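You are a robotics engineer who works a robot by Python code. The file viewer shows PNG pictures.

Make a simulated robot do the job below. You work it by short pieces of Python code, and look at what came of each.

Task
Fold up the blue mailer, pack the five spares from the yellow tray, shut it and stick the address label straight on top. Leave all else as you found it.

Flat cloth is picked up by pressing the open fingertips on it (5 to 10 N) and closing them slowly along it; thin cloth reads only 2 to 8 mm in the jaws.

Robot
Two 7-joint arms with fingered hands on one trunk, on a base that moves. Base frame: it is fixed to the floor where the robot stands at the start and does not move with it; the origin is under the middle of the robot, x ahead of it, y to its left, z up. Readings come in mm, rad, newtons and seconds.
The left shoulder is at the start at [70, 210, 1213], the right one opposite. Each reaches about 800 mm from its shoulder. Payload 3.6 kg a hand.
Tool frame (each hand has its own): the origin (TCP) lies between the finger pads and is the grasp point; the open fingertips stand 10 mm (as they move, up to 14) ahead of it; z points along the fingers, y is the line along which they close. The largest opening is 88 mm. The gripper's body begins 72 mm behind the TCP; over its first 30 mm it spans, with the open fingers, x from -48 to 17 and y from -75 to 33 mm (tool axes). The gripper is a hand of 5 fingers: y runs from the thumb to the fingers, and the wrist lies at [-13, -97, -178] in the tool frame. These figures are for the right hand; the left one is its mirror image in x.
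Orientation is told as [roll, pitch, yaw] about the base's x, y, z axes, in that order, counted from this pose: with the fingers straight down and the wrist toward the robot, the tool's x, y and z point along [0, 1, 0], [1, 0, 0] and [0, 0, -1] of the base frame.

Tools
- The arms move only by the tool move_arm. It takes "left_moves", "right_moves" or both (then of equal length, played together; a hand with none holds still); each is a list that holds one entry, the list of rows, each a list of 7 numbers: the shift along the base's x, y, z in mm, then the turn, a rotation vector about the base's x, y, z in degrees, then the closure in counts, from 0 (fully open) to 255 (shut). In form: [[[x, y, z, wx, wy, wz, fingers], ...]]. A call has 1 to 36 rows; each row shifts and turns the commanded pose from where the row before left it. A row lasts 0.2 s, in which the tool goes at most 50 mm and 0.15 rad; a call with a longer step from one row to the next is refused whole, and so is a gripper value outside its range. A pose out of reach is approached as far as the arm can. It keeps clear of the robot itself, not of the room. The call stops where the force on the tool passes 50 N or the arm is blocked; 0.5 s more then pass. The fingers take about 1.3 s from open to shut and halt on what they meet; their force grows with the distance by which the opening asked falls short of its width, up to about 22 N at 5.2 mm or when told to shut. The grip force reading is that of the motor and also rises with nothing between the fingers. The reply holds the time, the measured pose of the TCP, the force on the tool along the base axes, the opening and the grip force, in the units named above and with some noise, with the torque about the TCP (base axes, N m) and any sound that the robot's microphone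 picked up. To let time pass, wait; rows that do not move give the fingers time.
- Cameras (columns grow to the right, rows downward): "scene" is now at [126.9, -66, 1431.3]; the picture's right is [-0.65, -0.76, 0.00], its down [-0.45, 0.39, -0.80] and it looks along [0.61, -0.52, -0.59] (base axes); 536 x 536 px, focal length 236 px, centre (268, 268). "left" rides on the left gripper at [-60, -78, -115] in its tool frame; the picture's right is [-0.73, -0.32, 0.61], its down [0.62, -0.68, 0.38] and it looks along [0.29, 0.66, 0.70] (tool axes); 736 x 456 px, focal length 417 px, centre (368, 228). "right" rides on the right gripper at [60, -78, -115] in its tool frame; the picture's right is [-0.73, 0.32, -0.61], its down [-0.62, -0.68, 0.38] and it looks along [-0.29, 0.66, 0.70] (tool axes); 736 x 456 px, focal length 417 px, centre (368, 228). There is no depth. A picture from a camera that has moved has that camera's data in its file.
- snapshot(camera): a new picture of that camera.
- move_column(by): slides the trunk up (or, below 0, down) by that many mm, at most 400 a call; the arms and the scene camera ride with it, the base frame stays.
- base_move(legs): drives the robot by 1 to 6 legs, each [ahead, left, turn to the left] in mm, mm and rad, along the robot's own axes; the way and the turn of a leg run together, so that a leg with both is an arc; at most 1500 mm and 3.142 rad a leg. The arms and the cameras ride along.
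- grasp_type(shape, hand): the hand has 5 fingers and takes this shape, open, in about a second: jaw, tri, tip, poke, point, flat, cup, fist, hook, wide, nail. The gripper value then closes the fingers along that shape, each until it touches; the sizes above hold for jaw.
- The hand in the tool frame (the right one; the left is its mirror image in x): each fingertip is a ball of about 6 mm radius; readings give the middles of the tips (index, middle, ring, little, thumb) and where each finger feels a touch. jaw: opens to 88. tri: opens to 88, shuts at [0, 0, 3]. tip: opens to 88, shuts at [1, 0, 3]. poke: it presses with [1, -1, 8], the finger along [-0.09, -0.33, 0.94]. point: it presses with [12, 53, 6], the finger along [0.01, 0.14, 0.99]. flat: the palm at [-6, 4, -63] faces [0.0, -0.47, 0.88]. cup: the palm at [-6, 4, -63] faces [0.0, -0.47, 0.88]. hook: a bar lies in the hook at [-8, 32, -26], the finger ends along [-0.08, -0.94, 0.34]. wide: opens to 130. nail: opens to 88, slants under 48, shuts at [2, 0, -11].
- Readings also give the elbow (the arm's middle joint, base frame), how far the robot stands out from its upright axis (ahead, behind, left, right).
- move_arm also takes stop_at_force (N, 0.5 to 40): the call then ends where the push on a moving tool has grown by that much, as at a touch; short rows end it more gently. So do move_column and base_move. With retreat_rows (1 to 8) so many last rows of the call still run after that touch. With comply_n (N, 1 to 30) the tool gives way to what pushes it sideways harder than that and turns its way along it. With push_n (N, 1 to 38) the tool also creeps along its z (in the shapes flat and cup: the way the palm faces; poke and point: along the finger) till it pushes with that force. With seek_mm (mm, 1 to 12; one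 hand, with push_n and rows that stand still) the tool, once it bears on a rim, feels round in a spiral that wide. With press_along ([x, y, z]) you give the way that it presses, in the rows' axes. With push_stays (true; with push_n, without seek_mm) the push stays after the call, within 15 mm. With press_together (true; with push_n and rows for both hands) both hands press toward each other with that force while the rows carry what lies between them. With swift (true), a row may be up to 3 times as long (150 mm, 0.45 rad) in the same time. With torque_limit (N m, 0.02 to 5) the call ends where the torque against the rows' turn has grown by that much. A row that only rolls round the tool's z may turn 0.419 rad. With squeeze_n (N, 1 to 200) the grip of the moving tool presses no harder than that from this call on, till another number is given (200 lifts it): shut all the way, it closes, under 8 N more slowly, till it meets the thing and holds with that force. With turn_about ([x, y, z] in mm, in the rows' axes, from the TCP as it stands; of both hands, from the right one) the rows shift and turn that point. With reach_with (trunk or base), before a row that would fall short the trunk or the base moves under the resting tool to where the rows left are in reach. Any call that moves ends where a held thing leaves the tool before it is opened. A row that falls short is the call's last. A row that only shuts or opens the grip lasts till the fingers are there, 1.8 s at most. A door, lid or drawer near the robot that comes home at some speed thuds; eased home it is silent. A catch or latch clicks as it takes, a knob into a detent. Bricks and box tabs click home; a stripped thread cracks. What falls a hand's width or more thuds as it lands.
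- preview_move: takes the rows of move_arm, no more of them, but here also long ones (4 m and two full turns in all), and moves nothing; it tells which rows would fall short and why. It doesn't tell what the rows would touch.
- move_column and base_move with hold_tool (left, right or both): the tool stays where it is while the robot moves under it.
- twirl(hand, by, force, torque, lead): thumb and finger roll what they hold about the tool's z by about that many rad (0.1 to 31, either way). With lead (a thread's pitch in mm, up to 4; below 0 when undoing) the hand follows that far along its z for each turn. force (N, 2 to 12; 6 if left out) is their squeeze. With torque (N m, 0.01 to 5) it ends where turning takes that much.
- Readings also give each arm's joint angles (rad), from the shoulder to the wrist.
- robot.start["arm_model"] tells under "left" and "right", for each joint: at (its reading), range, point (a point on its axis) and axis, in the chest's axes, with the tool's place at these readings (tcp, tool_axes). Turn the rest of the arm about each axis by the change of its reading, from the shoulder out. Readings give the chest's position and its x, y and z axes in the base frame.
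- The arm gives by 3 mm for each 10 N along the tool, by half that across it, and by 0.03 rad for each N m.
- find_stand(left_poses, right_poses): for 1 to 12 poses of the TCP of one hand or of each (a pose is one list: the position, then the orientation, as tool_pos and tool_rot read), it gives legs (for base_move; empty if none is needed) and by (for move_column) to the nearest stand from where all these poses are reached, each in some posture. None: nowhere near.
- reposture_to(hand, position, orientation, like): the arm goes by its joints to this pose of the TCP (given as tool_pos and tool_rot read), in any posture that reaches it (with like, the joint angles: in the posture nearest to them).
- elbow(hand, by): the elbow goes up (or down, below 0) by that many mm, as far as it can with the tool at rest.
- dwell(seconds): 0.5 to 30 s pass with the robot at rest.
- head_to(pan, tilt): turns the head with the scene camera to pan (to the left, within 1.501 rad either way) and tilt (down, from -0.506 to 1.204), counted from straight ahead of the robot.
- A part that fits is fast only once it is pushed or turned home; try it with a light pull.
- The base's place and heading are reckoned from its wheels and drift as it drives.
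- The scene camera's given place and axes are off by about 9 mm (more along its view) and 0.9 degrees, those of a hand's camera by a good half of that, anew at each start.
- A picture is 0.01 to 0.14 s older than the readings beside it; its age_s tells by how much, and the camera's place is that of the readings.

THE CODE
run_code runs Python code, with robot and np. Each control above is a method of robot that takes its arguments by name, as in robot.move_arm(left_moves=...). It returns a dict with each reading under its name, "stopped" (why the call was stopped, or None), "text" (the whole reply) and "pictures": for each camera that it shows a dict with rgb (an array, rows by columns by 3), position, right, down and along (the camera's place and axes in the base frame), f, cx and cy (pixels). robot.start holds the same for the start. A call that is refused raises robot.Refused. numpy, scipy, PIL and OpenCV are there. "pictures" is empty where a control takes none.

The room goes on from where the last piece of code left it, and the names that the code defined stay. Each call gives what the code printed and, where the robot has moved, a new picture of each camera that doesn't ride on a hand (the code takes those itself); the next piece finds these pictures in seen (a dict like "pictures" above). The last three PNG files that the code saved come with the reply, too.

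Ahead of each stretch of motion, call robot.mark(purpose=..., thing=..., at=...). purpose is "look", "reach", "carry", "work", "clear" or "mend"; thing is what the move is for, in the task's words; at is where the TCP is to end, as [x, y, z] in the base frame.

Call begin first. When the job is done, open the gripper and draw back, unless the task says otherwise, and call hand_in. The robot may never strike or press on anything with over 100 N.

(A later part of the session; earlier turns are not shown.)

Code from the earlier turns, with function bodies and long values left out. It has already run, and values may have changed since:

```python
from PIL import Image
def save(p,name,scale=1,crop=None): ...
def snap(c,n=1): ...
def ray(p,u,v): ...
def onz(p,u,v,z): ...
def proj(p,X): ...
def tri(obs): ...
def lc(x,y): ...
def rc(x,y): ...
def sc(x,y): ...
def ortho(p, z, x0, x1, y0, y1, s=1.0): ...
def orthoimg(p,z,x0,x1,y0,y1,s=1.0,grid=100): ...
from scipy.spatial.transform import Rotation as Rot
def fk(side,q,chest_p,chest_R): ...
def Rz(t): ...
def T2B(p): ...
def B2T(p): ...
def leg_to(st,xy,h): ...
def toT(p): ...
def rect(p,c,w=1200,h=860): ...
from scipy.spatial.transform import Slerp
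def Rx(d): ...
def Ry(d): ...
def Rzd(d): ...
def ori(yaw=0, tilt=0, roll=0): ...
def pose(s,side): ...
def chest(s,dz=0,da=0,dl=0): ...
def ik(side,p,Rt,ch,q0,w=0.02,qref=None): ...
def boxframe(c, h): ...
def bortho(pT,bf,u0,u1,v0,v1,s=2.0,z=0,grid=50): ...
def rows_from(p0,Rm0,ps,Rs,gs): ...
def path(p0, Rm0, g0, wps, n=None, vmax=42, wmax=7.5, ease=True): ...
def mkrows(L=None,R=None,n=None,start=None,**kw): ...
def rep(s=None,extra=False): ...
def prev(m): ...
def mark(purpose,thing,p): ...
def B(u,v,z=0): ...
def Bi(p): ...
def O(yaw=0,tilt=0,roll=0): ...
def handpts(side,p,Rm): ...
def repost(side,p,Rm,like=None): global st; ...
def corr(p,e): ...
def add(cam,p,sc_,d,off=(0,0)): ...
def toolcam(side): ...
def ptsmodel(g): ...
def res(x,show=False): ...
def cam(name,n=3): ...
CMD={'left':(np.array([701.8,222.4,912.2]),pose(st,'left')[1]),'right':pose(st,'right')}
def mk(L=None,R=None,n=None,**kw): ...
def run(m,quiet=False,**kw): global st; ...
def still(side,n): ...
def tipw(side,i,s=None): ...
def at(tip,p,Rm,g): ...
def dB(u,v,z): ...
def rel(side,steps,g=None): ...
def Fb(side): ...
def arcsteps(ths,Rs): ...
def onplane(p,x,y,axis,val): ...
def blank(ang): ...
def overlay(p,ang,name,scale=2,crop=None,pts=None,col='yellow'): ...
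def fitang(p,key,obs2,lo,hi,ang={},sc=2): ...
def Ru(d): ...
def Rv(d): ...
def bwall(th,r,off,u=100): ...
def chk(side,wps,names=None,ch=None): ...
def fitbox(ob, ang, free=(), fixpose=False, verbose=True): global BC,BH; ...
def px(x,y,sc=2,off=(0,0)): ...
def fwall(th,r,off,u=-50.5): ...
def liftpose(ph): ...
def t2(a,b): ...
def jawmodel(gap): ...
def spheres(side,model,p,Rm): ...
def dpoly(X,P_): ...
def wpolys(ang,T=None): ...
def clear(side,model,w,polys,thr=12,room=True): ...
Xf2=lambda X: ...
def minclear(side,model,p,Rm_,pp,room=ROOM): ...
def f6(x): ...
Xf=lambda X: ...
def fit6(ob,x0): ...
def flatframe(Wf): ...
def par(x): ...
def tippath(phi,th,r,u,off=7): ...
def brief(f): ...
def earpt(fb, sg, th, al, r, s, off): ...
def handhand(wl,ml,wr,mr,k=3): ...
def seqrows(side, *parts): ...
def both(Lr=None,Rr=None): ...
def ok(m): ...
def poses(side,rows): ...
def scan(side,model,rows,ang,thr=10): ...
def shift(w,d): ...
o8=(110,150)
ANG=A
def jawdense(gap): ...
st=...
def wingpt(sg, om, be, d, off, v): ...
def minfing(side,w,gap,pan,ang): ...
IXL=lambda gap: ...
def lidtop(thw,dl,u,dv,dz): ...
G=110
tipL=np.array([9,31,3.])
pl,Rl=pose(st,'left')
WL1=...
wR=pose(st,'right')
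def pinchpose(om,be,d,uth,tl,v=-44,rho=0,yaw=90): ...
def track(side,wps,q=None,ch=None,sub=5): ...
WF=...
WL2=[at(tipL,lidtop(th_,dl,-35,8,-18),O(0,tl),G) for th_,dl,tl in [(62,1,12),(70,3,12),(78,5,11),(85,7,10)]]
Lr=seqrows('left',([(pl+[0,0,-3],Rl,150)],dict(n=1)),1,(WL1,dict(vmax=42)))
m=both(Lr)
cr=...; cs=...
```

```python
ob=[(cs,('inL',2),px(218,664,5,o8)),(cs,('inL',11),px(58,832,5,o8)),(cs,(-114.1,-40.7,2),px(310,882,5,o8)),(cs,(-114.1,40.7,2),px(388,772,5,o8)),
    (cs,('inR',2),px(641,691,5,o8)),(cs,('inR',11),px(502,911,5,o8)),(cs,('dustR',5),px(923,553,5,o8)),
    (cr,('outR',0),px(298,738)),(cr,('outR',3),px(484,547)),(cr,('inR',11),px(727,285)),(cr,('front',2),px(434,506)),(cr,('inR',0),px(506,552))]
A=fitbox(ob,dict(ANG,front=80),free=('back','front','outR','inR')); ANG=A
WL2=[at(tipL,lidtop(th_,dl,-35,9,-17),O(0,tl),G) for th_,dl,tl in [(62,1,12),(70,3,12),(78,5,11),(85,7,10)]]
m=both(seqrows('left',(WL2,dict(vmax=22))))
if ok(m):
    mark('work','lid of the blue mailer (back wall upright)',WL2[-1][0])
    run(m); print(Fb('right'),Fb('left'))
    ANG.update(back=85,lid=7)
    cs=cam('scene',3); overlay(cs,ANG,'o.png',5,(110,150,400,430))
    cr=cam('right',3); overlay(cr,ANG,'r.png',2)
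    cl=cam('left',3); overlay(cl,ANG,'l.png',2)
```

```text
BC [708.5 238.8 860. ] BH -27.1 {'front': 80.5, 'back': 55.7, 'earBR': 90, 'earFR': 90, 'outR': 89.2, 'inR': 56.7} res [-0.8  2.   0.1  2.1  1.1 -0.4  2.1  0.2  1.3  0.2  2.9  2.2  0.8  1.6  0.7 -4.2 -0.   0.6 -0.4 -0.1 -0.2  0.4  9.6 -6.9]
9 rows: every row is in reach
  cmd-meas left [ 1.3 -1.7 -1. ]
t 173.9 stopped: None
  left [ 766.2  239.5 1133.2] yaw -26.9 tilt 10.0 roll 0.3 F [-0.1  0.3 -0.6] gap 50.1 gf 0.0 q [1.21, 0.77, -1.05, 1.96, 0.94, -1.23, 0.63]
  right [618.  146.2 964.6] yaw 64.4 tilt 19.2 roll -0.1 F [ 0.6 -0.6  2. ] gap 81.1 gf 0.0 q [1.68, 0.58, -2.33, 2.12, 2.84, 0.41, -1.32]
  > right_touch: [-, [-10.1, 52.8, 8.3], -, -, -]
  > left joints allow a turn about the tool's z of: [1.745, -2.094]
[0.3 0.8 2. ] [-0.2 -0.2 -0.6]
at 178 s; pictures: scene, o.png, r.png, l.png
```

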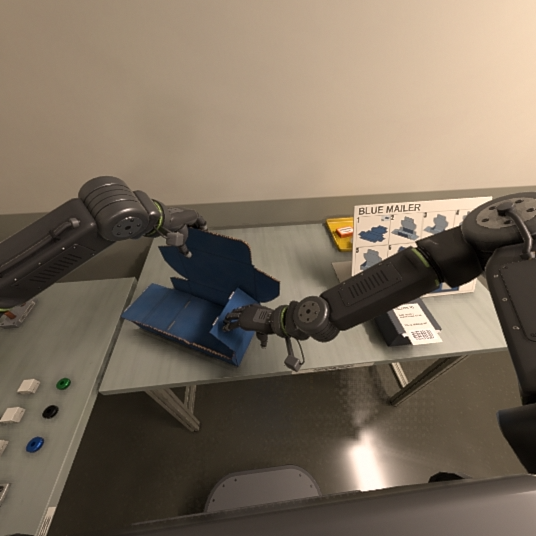

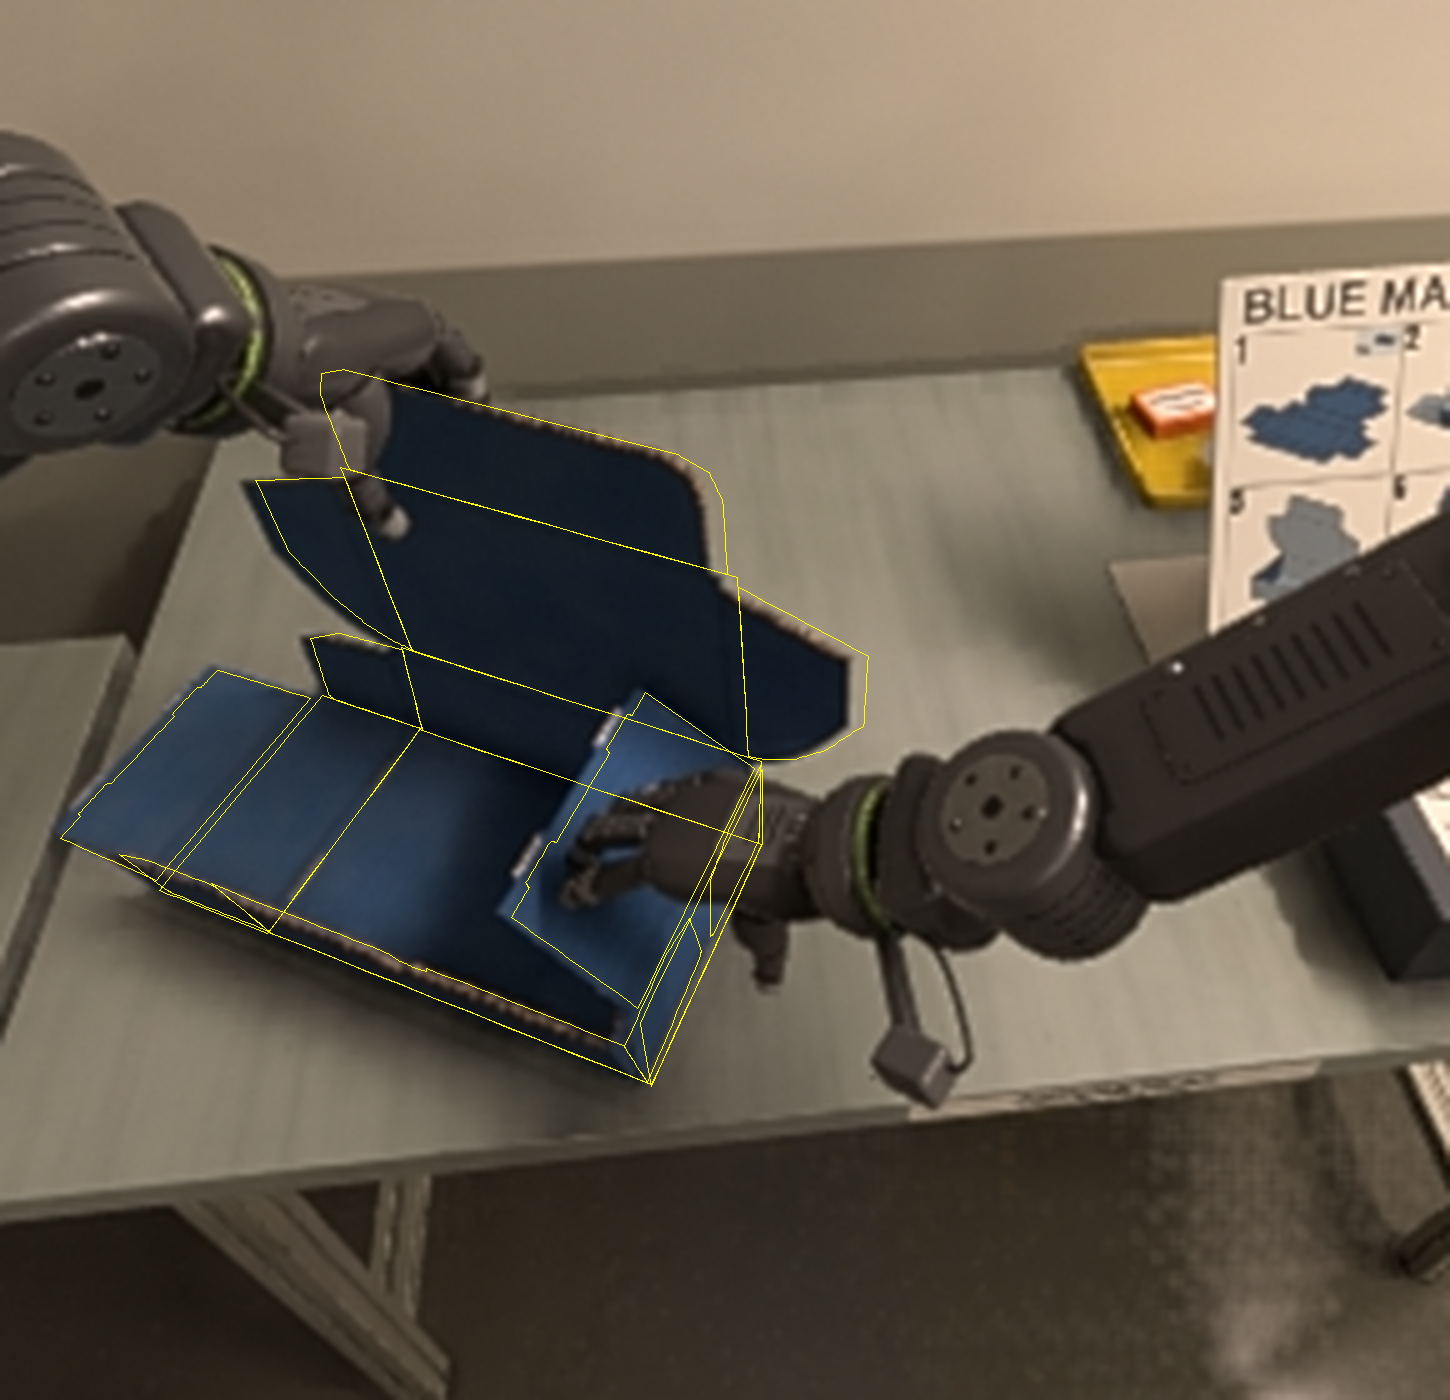

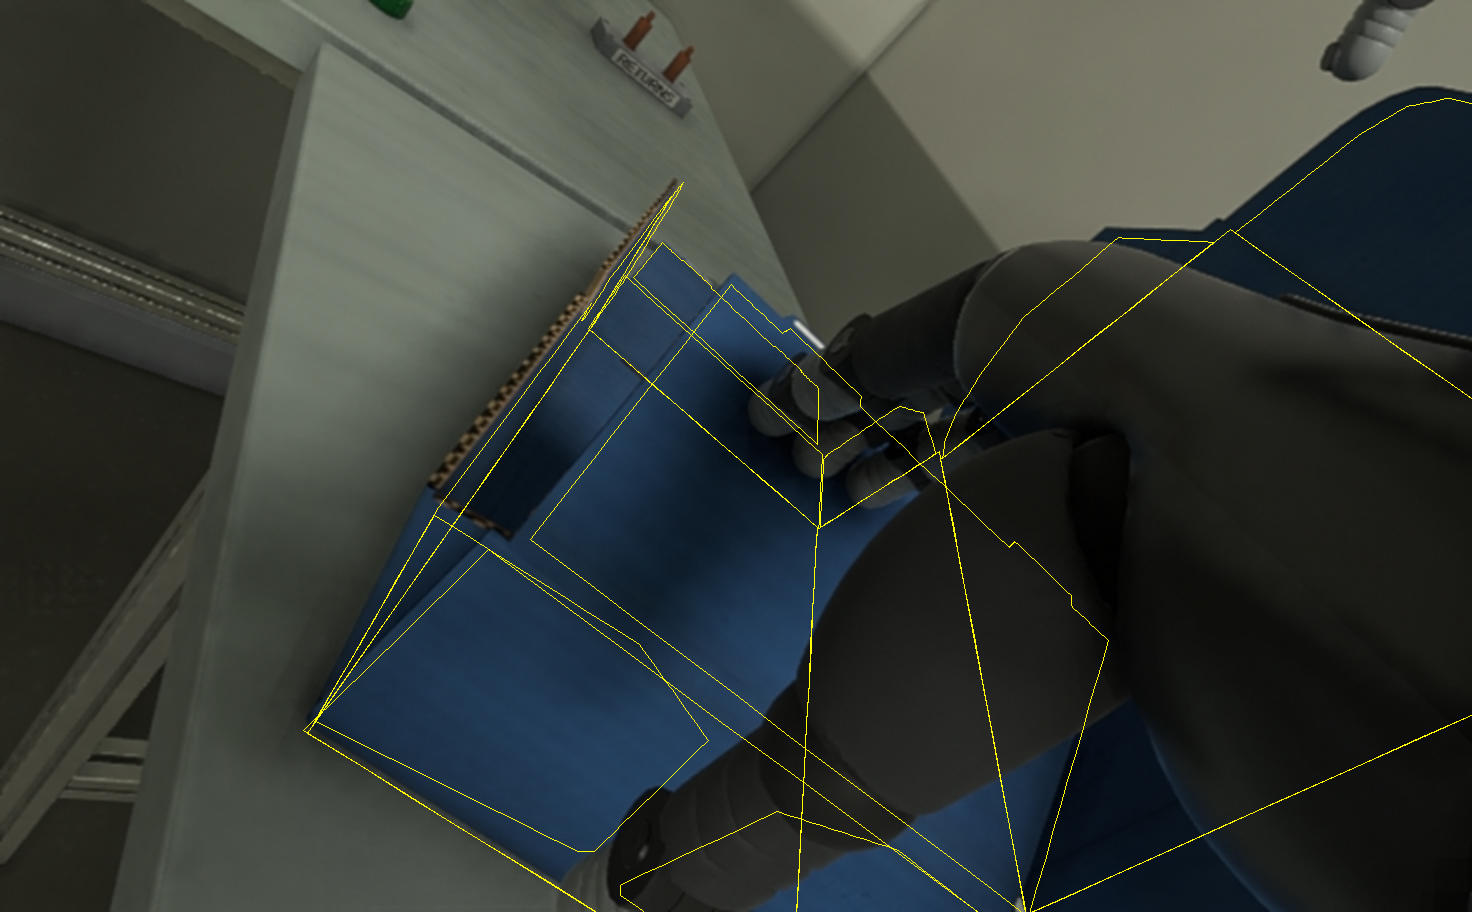

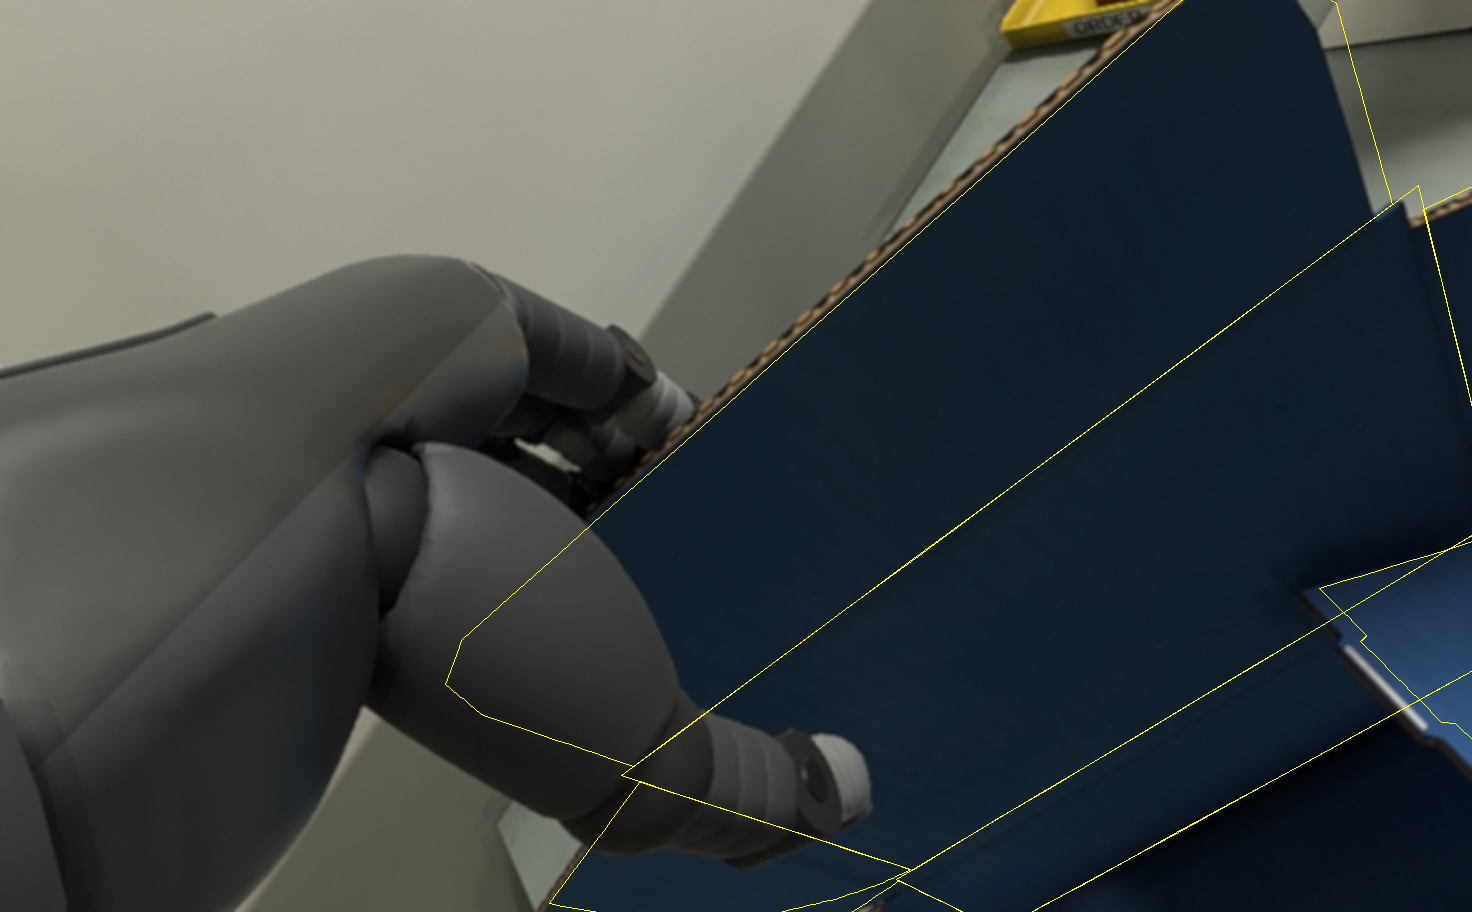

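```python
ob=[(cs,('inL',2),px(214,666,5,o8)),(cs,('inL',11),px(55,835,5,o8)),(cs,(-114.1,-40.7,2),px(306,884,5,o8)),(cs,(-114.1,40.7,2),px(385,775,5,o8)),
    (cs,('inR',2),px(637,690,5,o8)),(cs,('inR',11),px(498,912,5,o8)),(cs,('dustR',5),px(847,659,5,o8)),(cs,('dustL',5),px(242,483,5,o8)),(cs,('earBL',3),px(301,638,5,o8)),
    (cr,('outR',0),px(305,722)),(cr,('outR',3),px(490,530)),(cr,('inR',11),px(733,274)),(cr,('front',2),px(430,486)),(cl,('inR',2),px(1301,594)),(cl,('lid',2),px(1402,203))]
ANG=fitbox(ob,dict(ANG,front=79,back=88,lid=3),free=('back','lid','front','outR','inR'))
print('mid tip',Bi(tipw('right',1)))
def pinchpose(sg,om,be,d,uth,tl,v,rho=0):
    f=wingpt(sg,om,be,d,7,v); t=np.radians(tl); L_=(uth-sg*f[0])/np.cos(t); gap=np.clip(L_-12,0,88)
    return at((-9*sg,gap/2+6,3),B(*f),par([rho,90*sg,tl]),255*(1-gap/88))
vm=Bi(tipw('right',1))[1]
WF=[pinchpose(1,89.5,be,d,uth,tl,vm,rho) for be,d,uth,tl,rho in [(72,57,140,16,-6),(88,57,129,12,-11),(104,57,128,8,-14),(120,57,128,5,-15),(136,57,128,2,-15),(150,57,128,0,-15)]]
for w in WF: print(Bi(w[0]),round(w[2]))
Rr=rows_from(*CMD['right'],[w[0] for w in WF],[w[1] for w in WF],[w[2] for w in WF])
print(np.round(Rr,1))
# first two steps split in halves (gentler, and under the turn limit)
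P2=[];p_,R_,g_=CMD['right'][0],CMD['right'][1],0
for i,w in enumerate(WF):
    if i<2 or i>=4:
        P2.append(((p_+w[0])/2,Slerp([0,1],Rot.from_matrix([R_,w[1]]))(0.5).as_matrix(),(g_+w[2])/2))
    P2.append(w); p_,R_,g_=w
Rr=rows_from(*CMD['right'],[w[0] for w in P2],[w[1] for w in P2],[w[2] for w in P2])
print(np.round(np.diff([0]+[r[6] for r in Rr])*88/255,1))
m=both(None,Rr)
if ok(m) and abs(ANG['outR']-89.5)<3 and ANG['back']>83:
    mark('work','right inner wall of the blue mailer',WF[-1][0])
    run(m); print(Fb('right'),st['right_fingertips'],[Bi(tipw('right',i)) for i in (0,1,2,4)])
    ANG.update(outR=89.5,inR=150)
    cs=cam('scene',2); overlay(cs,ANG,'o.png',5,(110,150,400,430))
    cr=cam('right',2); overlay(cr,ANG,'r.png',2)
    cl=cam('left',2); save(cl,'l.png',2)
```

```text
BC [709.5 242.7 860. ] BH -27.0 {'front': 78.3, 'back': 88.1, 'earBR': 90, 'earFR': 90, 'outR': 90.3, 'inR': 54.8, 'lid': 2.7} res [-1.1  1.6 -0.6  1.2  0.7 -1.1  1.3 -0.8 -0.2  0.1  1.2  1.1  4.6 -1.   1.7 -0.6 -0.   1.3  2.7 -3.1  3.1  0.1  0.3 -0.5 -0.1  0.2  1.3  3.1  0.5  0.1]
mid tip [ 79.3 -29.9 117.9]
[103.  -39.6  99.6] 62
[ 94.6 -39.6  88.1] 82
[ 93.4 -39.1  74.5] 85
[ 95.  -38.5  60.5] 96
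[ 98.7 -38.   47.8] 119
[103.5 -37.8  38.3] 148
[[ 21.   14.   -6.6   2.6   6.2  -1.3  61.7]
 [  6.5   5.3 -11.5   1.3   6.2   0.6  82.1]
 [  1.2   0.4 -13.6  -0.2   4.9   0.9  84.7]
 [ -0.9  -1.4 -14.   -1.1   2.9   0.8  96.2]
 [ -2.5  -2.7 -12.7  -1.8   2.2   0.8 119.2]
 [ -3.5  -3.2  -9.5  -1.2   1.5   0.5 147.6]]
[10.6 10.6  3.5  3.5  0.9  4.   4.   4.   4.9  4.9]
10 rows: every row is in reach
  cmd-meas right [ -7.9  -4.5 -11.1]
t 182.9 stopped: stopped in row 10 (right hand): the held thing left the tool; the commanded pose is now the measured one
  left [ 766.8  239.4 1131.9] yaw -27.0 tilt 10.0 roll 0.3 F [1.1 0.  0.8] gap 50.1 gf 0.1 q [1.21, 0.76, -1.06, 1.95, 0.94, -1.23, 0.63]
  right [636.7 172.2 909.4] yaw 63.2 tilt 2.8 roll 14.1 F [-0.9  3.   4.8] gap 48.1 gf 4.9 q [1.71, 0.26, -2.44, 1.74, 2.85, 0.01, -0.89]
  > right_touch: [[4.8, 27.4, 6.2], [-10.7, 34.1, 8.8], [-23.6, 32.0, 4.5], -, [0.6, -20.5, 3.4]]
  > right joints allow a turn about the tool's z of: [0.175, -1.571]
  > stopped in row 10 (right hand): the held thing left the tool; the commanded pose is now the measured one
[-2.3 -2.1  4.8] [[6.1, 29.9, 2.9], [-8.3, 34.9, 3.7], [-22.7, 35.2, 0.2], [-34.4, 32.7, -9.1], [-0.1, -27.8, 2.7]] [array([ 65.9, -39.5,  49.5]), array([ 60.7, -25.8,  45.5]), array([ 60.3, -10.9,  45.4]), array([123.5, -33.2,  45.4])]
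at 183 s; pictures: scene, o.png, r.png, l.png
```

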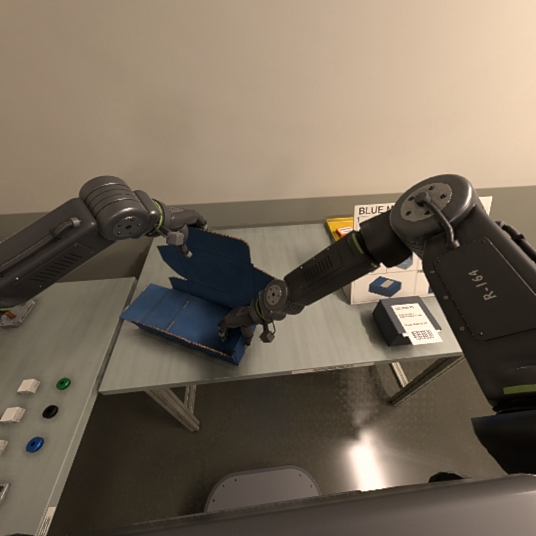

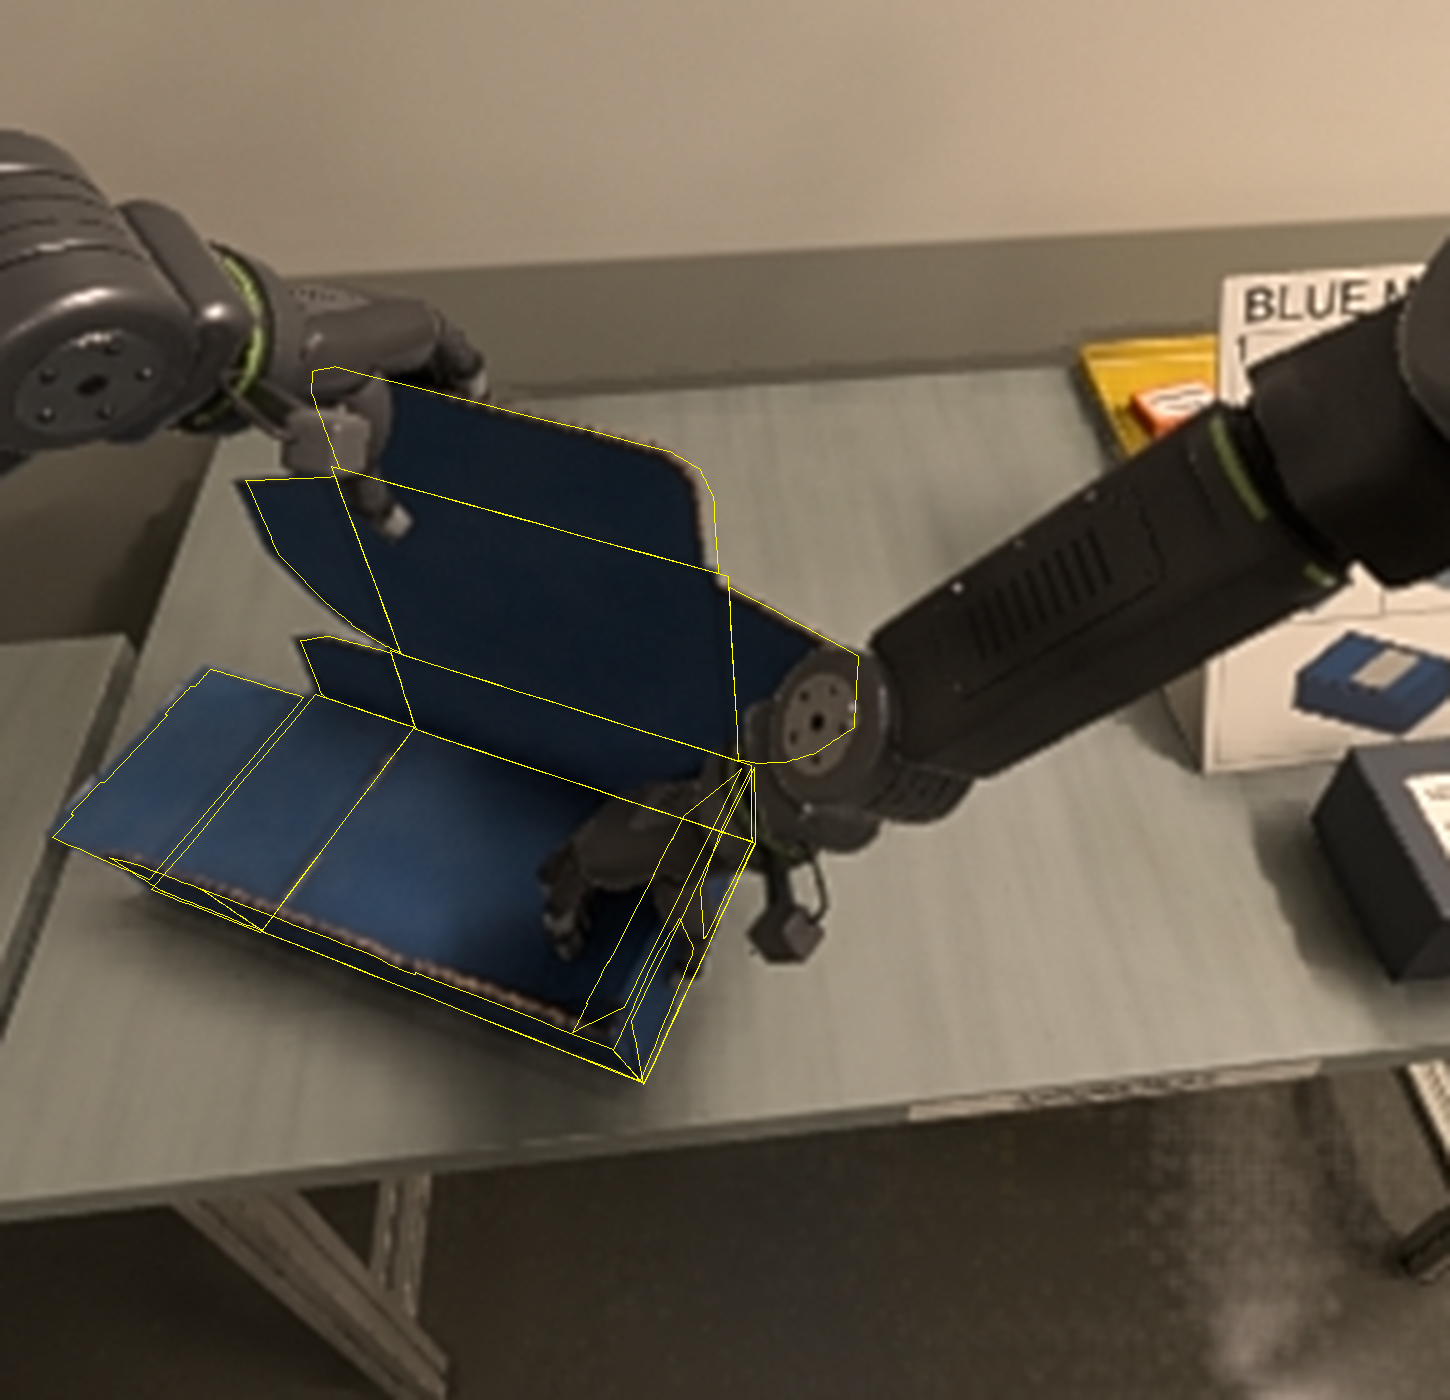

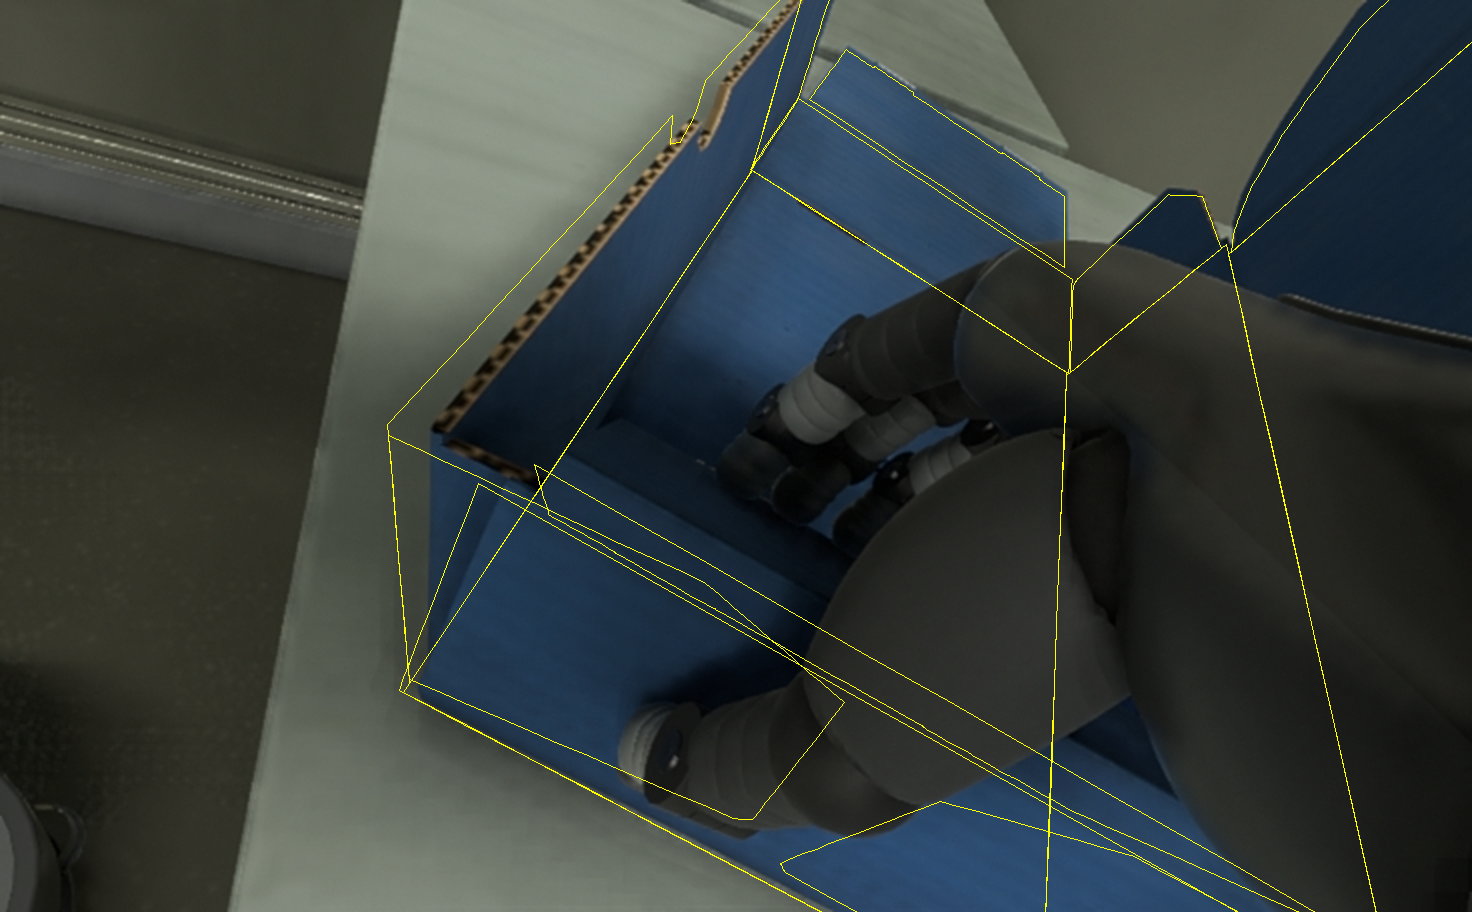

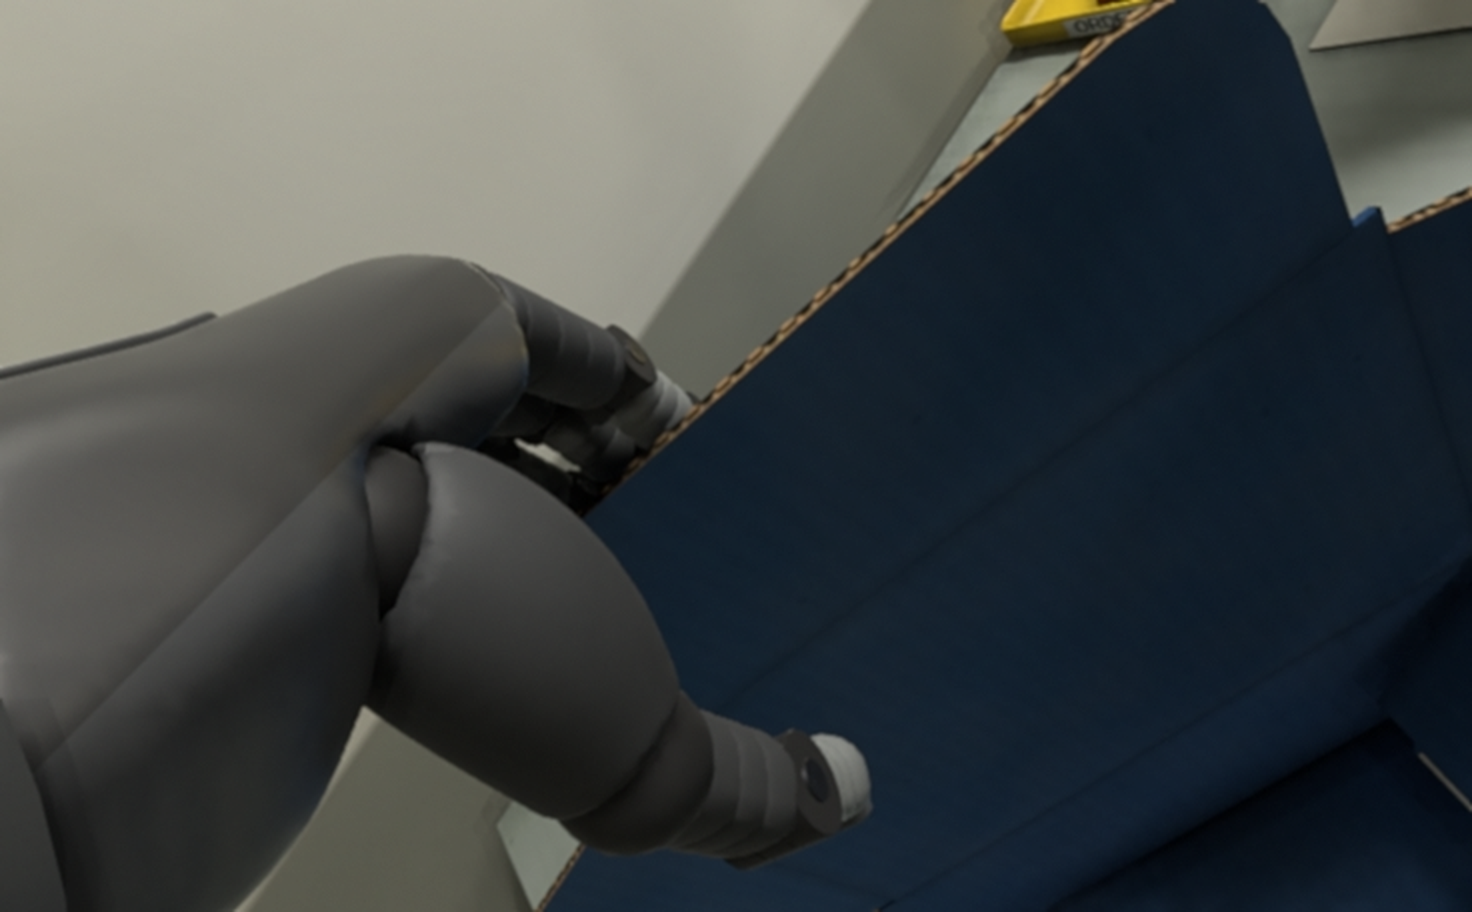

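```python
pr,Rr_=pose(st,'right'); b=Bi(pr); print(b)
CMD['right']=(pr,Rr_)
Re=par([-17,90,0])
P2=[]
for k,(du,dz,g) in enumerate([(4,-6,150),(7.5,-11,170),(11,-15,190),(14,-18,210),(16.5,-20,230),(18,-21,255)]):
    P2.append((B(b[0]+du,b[1],b[2]+dz),Slerp([0,1],Rot.from_matrix([Rr_,Re]))(min(1,(k+1)/4)).as_matrix(),g))
Rr=rows_from(pr,Rr_,[w[0] for w in P2],[w[1] for w in P2],[w[2] for w in P2])+[[0,0,0,0,0,0,255]]
m=both(None,Rr)
if ok(m):
    mark('work','right inner wall of the blue mailer',P2[-1][0])
    run(m,squeeze_n=22); print(Fb('right'),st['right_fingertips'],[Bi(tipw('right',i)) for i in (0,1,2,4)])
    ANG.update(outR=90,inR=180,front=84)
    cs=cam('scene',2); overlay(cs,ANG,'o.png',5,(110,150,400,430))
    cr=cam('right',2); overlay(cr,ANG,'r.png',2)
```

```text
[ 95.8 -32.8  49.4]
7 rows: every row is in reach
  cmd-meas right [-1.3 -2.6 -7.5]
t 185.0 stopped: None
  left [ 765.8  241.3 1132.8] yaw -26.9 tilt 10.1 roll 0.3 F [0.7 0.1 0. ] gap 50.1 gf 0.0 q [1.21, 0.76, -1.06, 1.96, 0.94, -1.23, 0.63]
  right [629.9 158.8 895.9] yaw 63.2 tilt 1.0 roll 16.8 F [ 1.8  7.  19.2] gap 49.4 gf 5.3 q [1.66, 0.3, -2.43, 1.71, 2.83, -0.05, -0.88]
  > right_touch: [[5.2, 30.5, 4.7], [-8.8, 34.4, 3.2], [-22.4, 33.9, -0.4], [-36.3, 31.3, -8.1], [0.0, -21.1, 3.5]]
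  > right joints allow a turn about the tool's z of: [0.175, -1.396]
[-7.  -1.6 19.2] [[6.3, 32.5, 3.1], [-8.3, 35.6, 1.0], [-23.2, 39.0, 0.1], [-35.1, 34.4, -10.0], [-0.3, -26.5, 2.7]] [array([ 78.4, -39.8,  35.3]), array([ 75.2, -25.3,  33.2]), array([ 71.7, -10.8,  29.8]), array([137.4, -33.2,  32.8])]
at 185 s; pictures: scene, o.png, r.png
```

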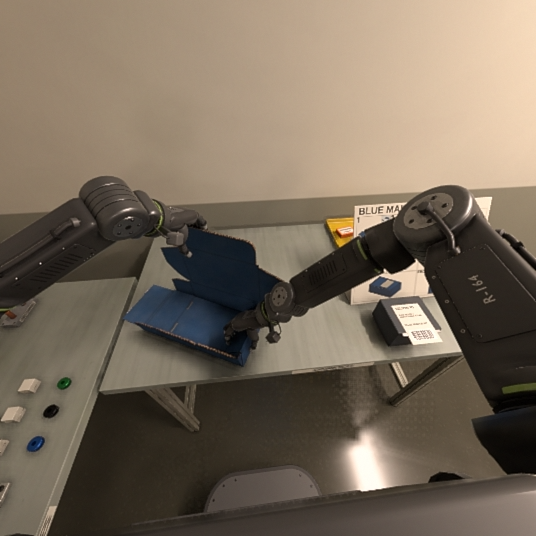

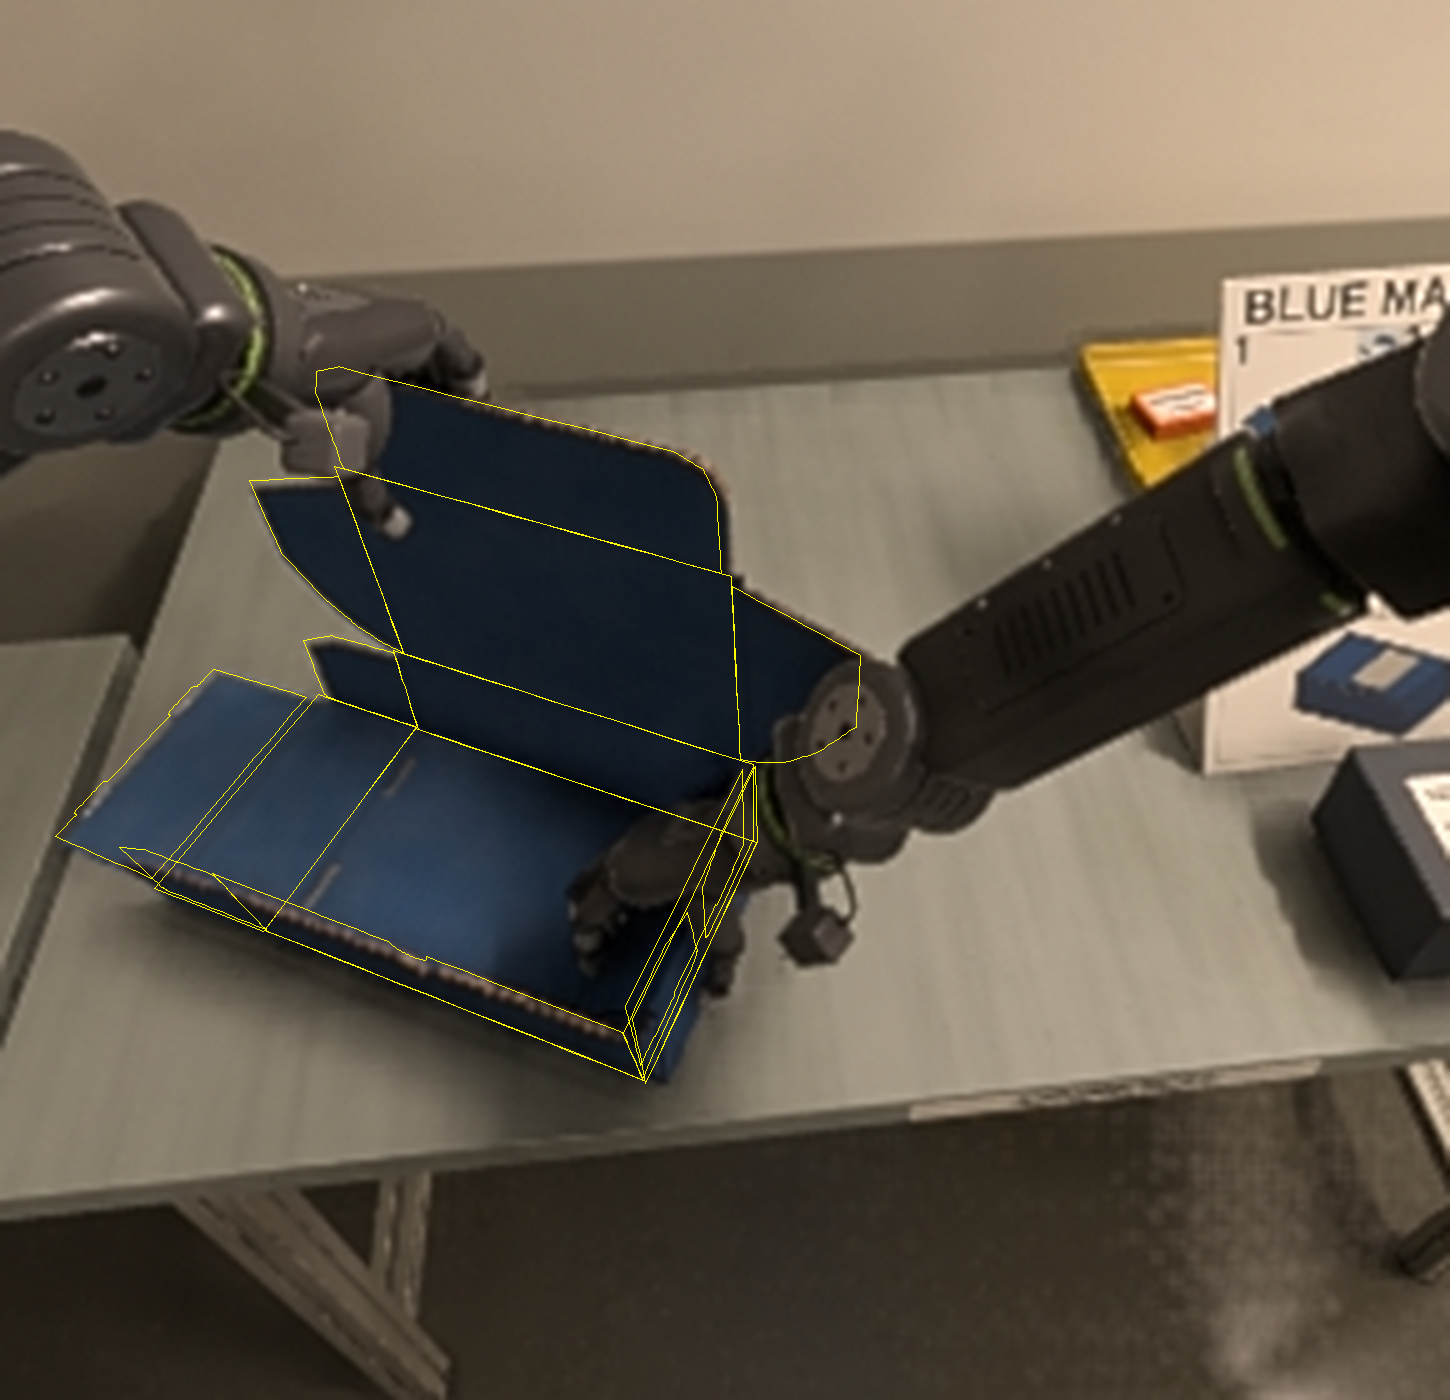

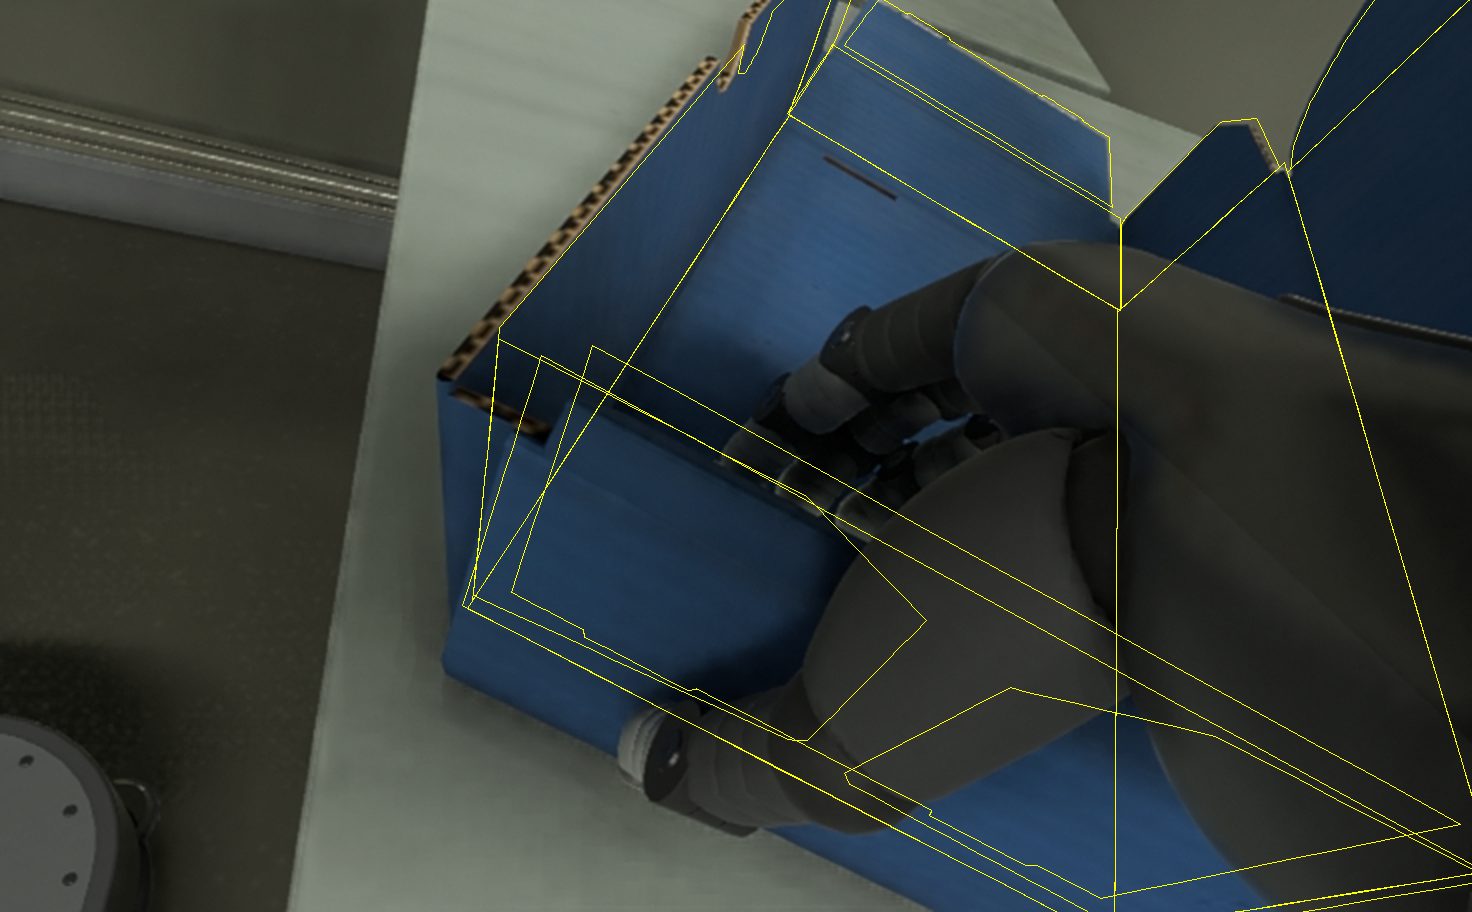

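```python
def bright(p,name,scale,crop,gam=0.55):
    a=(np.asarray(p['rgb'])/255.)**gam*255
    im=Image.fromarray(a.astype(np.uint8)).crop(crop); im.resize((int(im.width*scale),int(im.height*scale)),Image.LANCZOS).save(name)
cr=cam('right',6); cs=cam('scene',4); cl=cam('left',4)
bright(cr,'r.png',6,(200,150,460,350)); bright(cs,'s.png',14,(205,290,285,380)); bright(cl,'l.png',5,(500,250,736,456))
st=robot.dwell(seconds=0.5); rep(); print(Fb('right'),st['right_fingertips'],st['right_wrist_torque'])
```

```text
t 185.5 stopped: None
  left [ 765.9  241.2 1132.5] yaw -26.9 tilt 10.1 roll 0.3 F [ 0.6 -0.3  0.4] gap 50.1 gf 0.0 q [1.21, 0.76, -1.06, 1.96, 0.93, -1.23, 0.63]
  right [629.9 158.8 895.9] yaw 63.1 tilt 1.0 roll 16.7 F [ 2.3  6.5 18.9] gap 49.4 gf 5.3 q [1.66, 0.3, -2.44, 1.71, 2.83, -0.05, -0.88]
  > left_mean force: [-0.05, -0.29, 0.19]
  > right_mean force: [4.45, 4.9, 19.28]
  > right_touch: [[5.0, 31.1, 5.1], [-9.2, 34.1, 3.6], [-23.3, 34.3, 0.7], [-36.1, 31.2, -7.9], [-0.1, -20.9, 2.9]]
[-6.9 -0.9 18.9] [[6.3, 32.5, 3.1], [-8.3, 35.6, 1.0], [-23.2, 39.0, 0.1], [-35.1, 34.4, -10.0], [-0.3, -26.5, 2.7]] [0.35, -0.54, 0.13]
at 186 s; pictures: scene, r.png, s.png, l.png
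```

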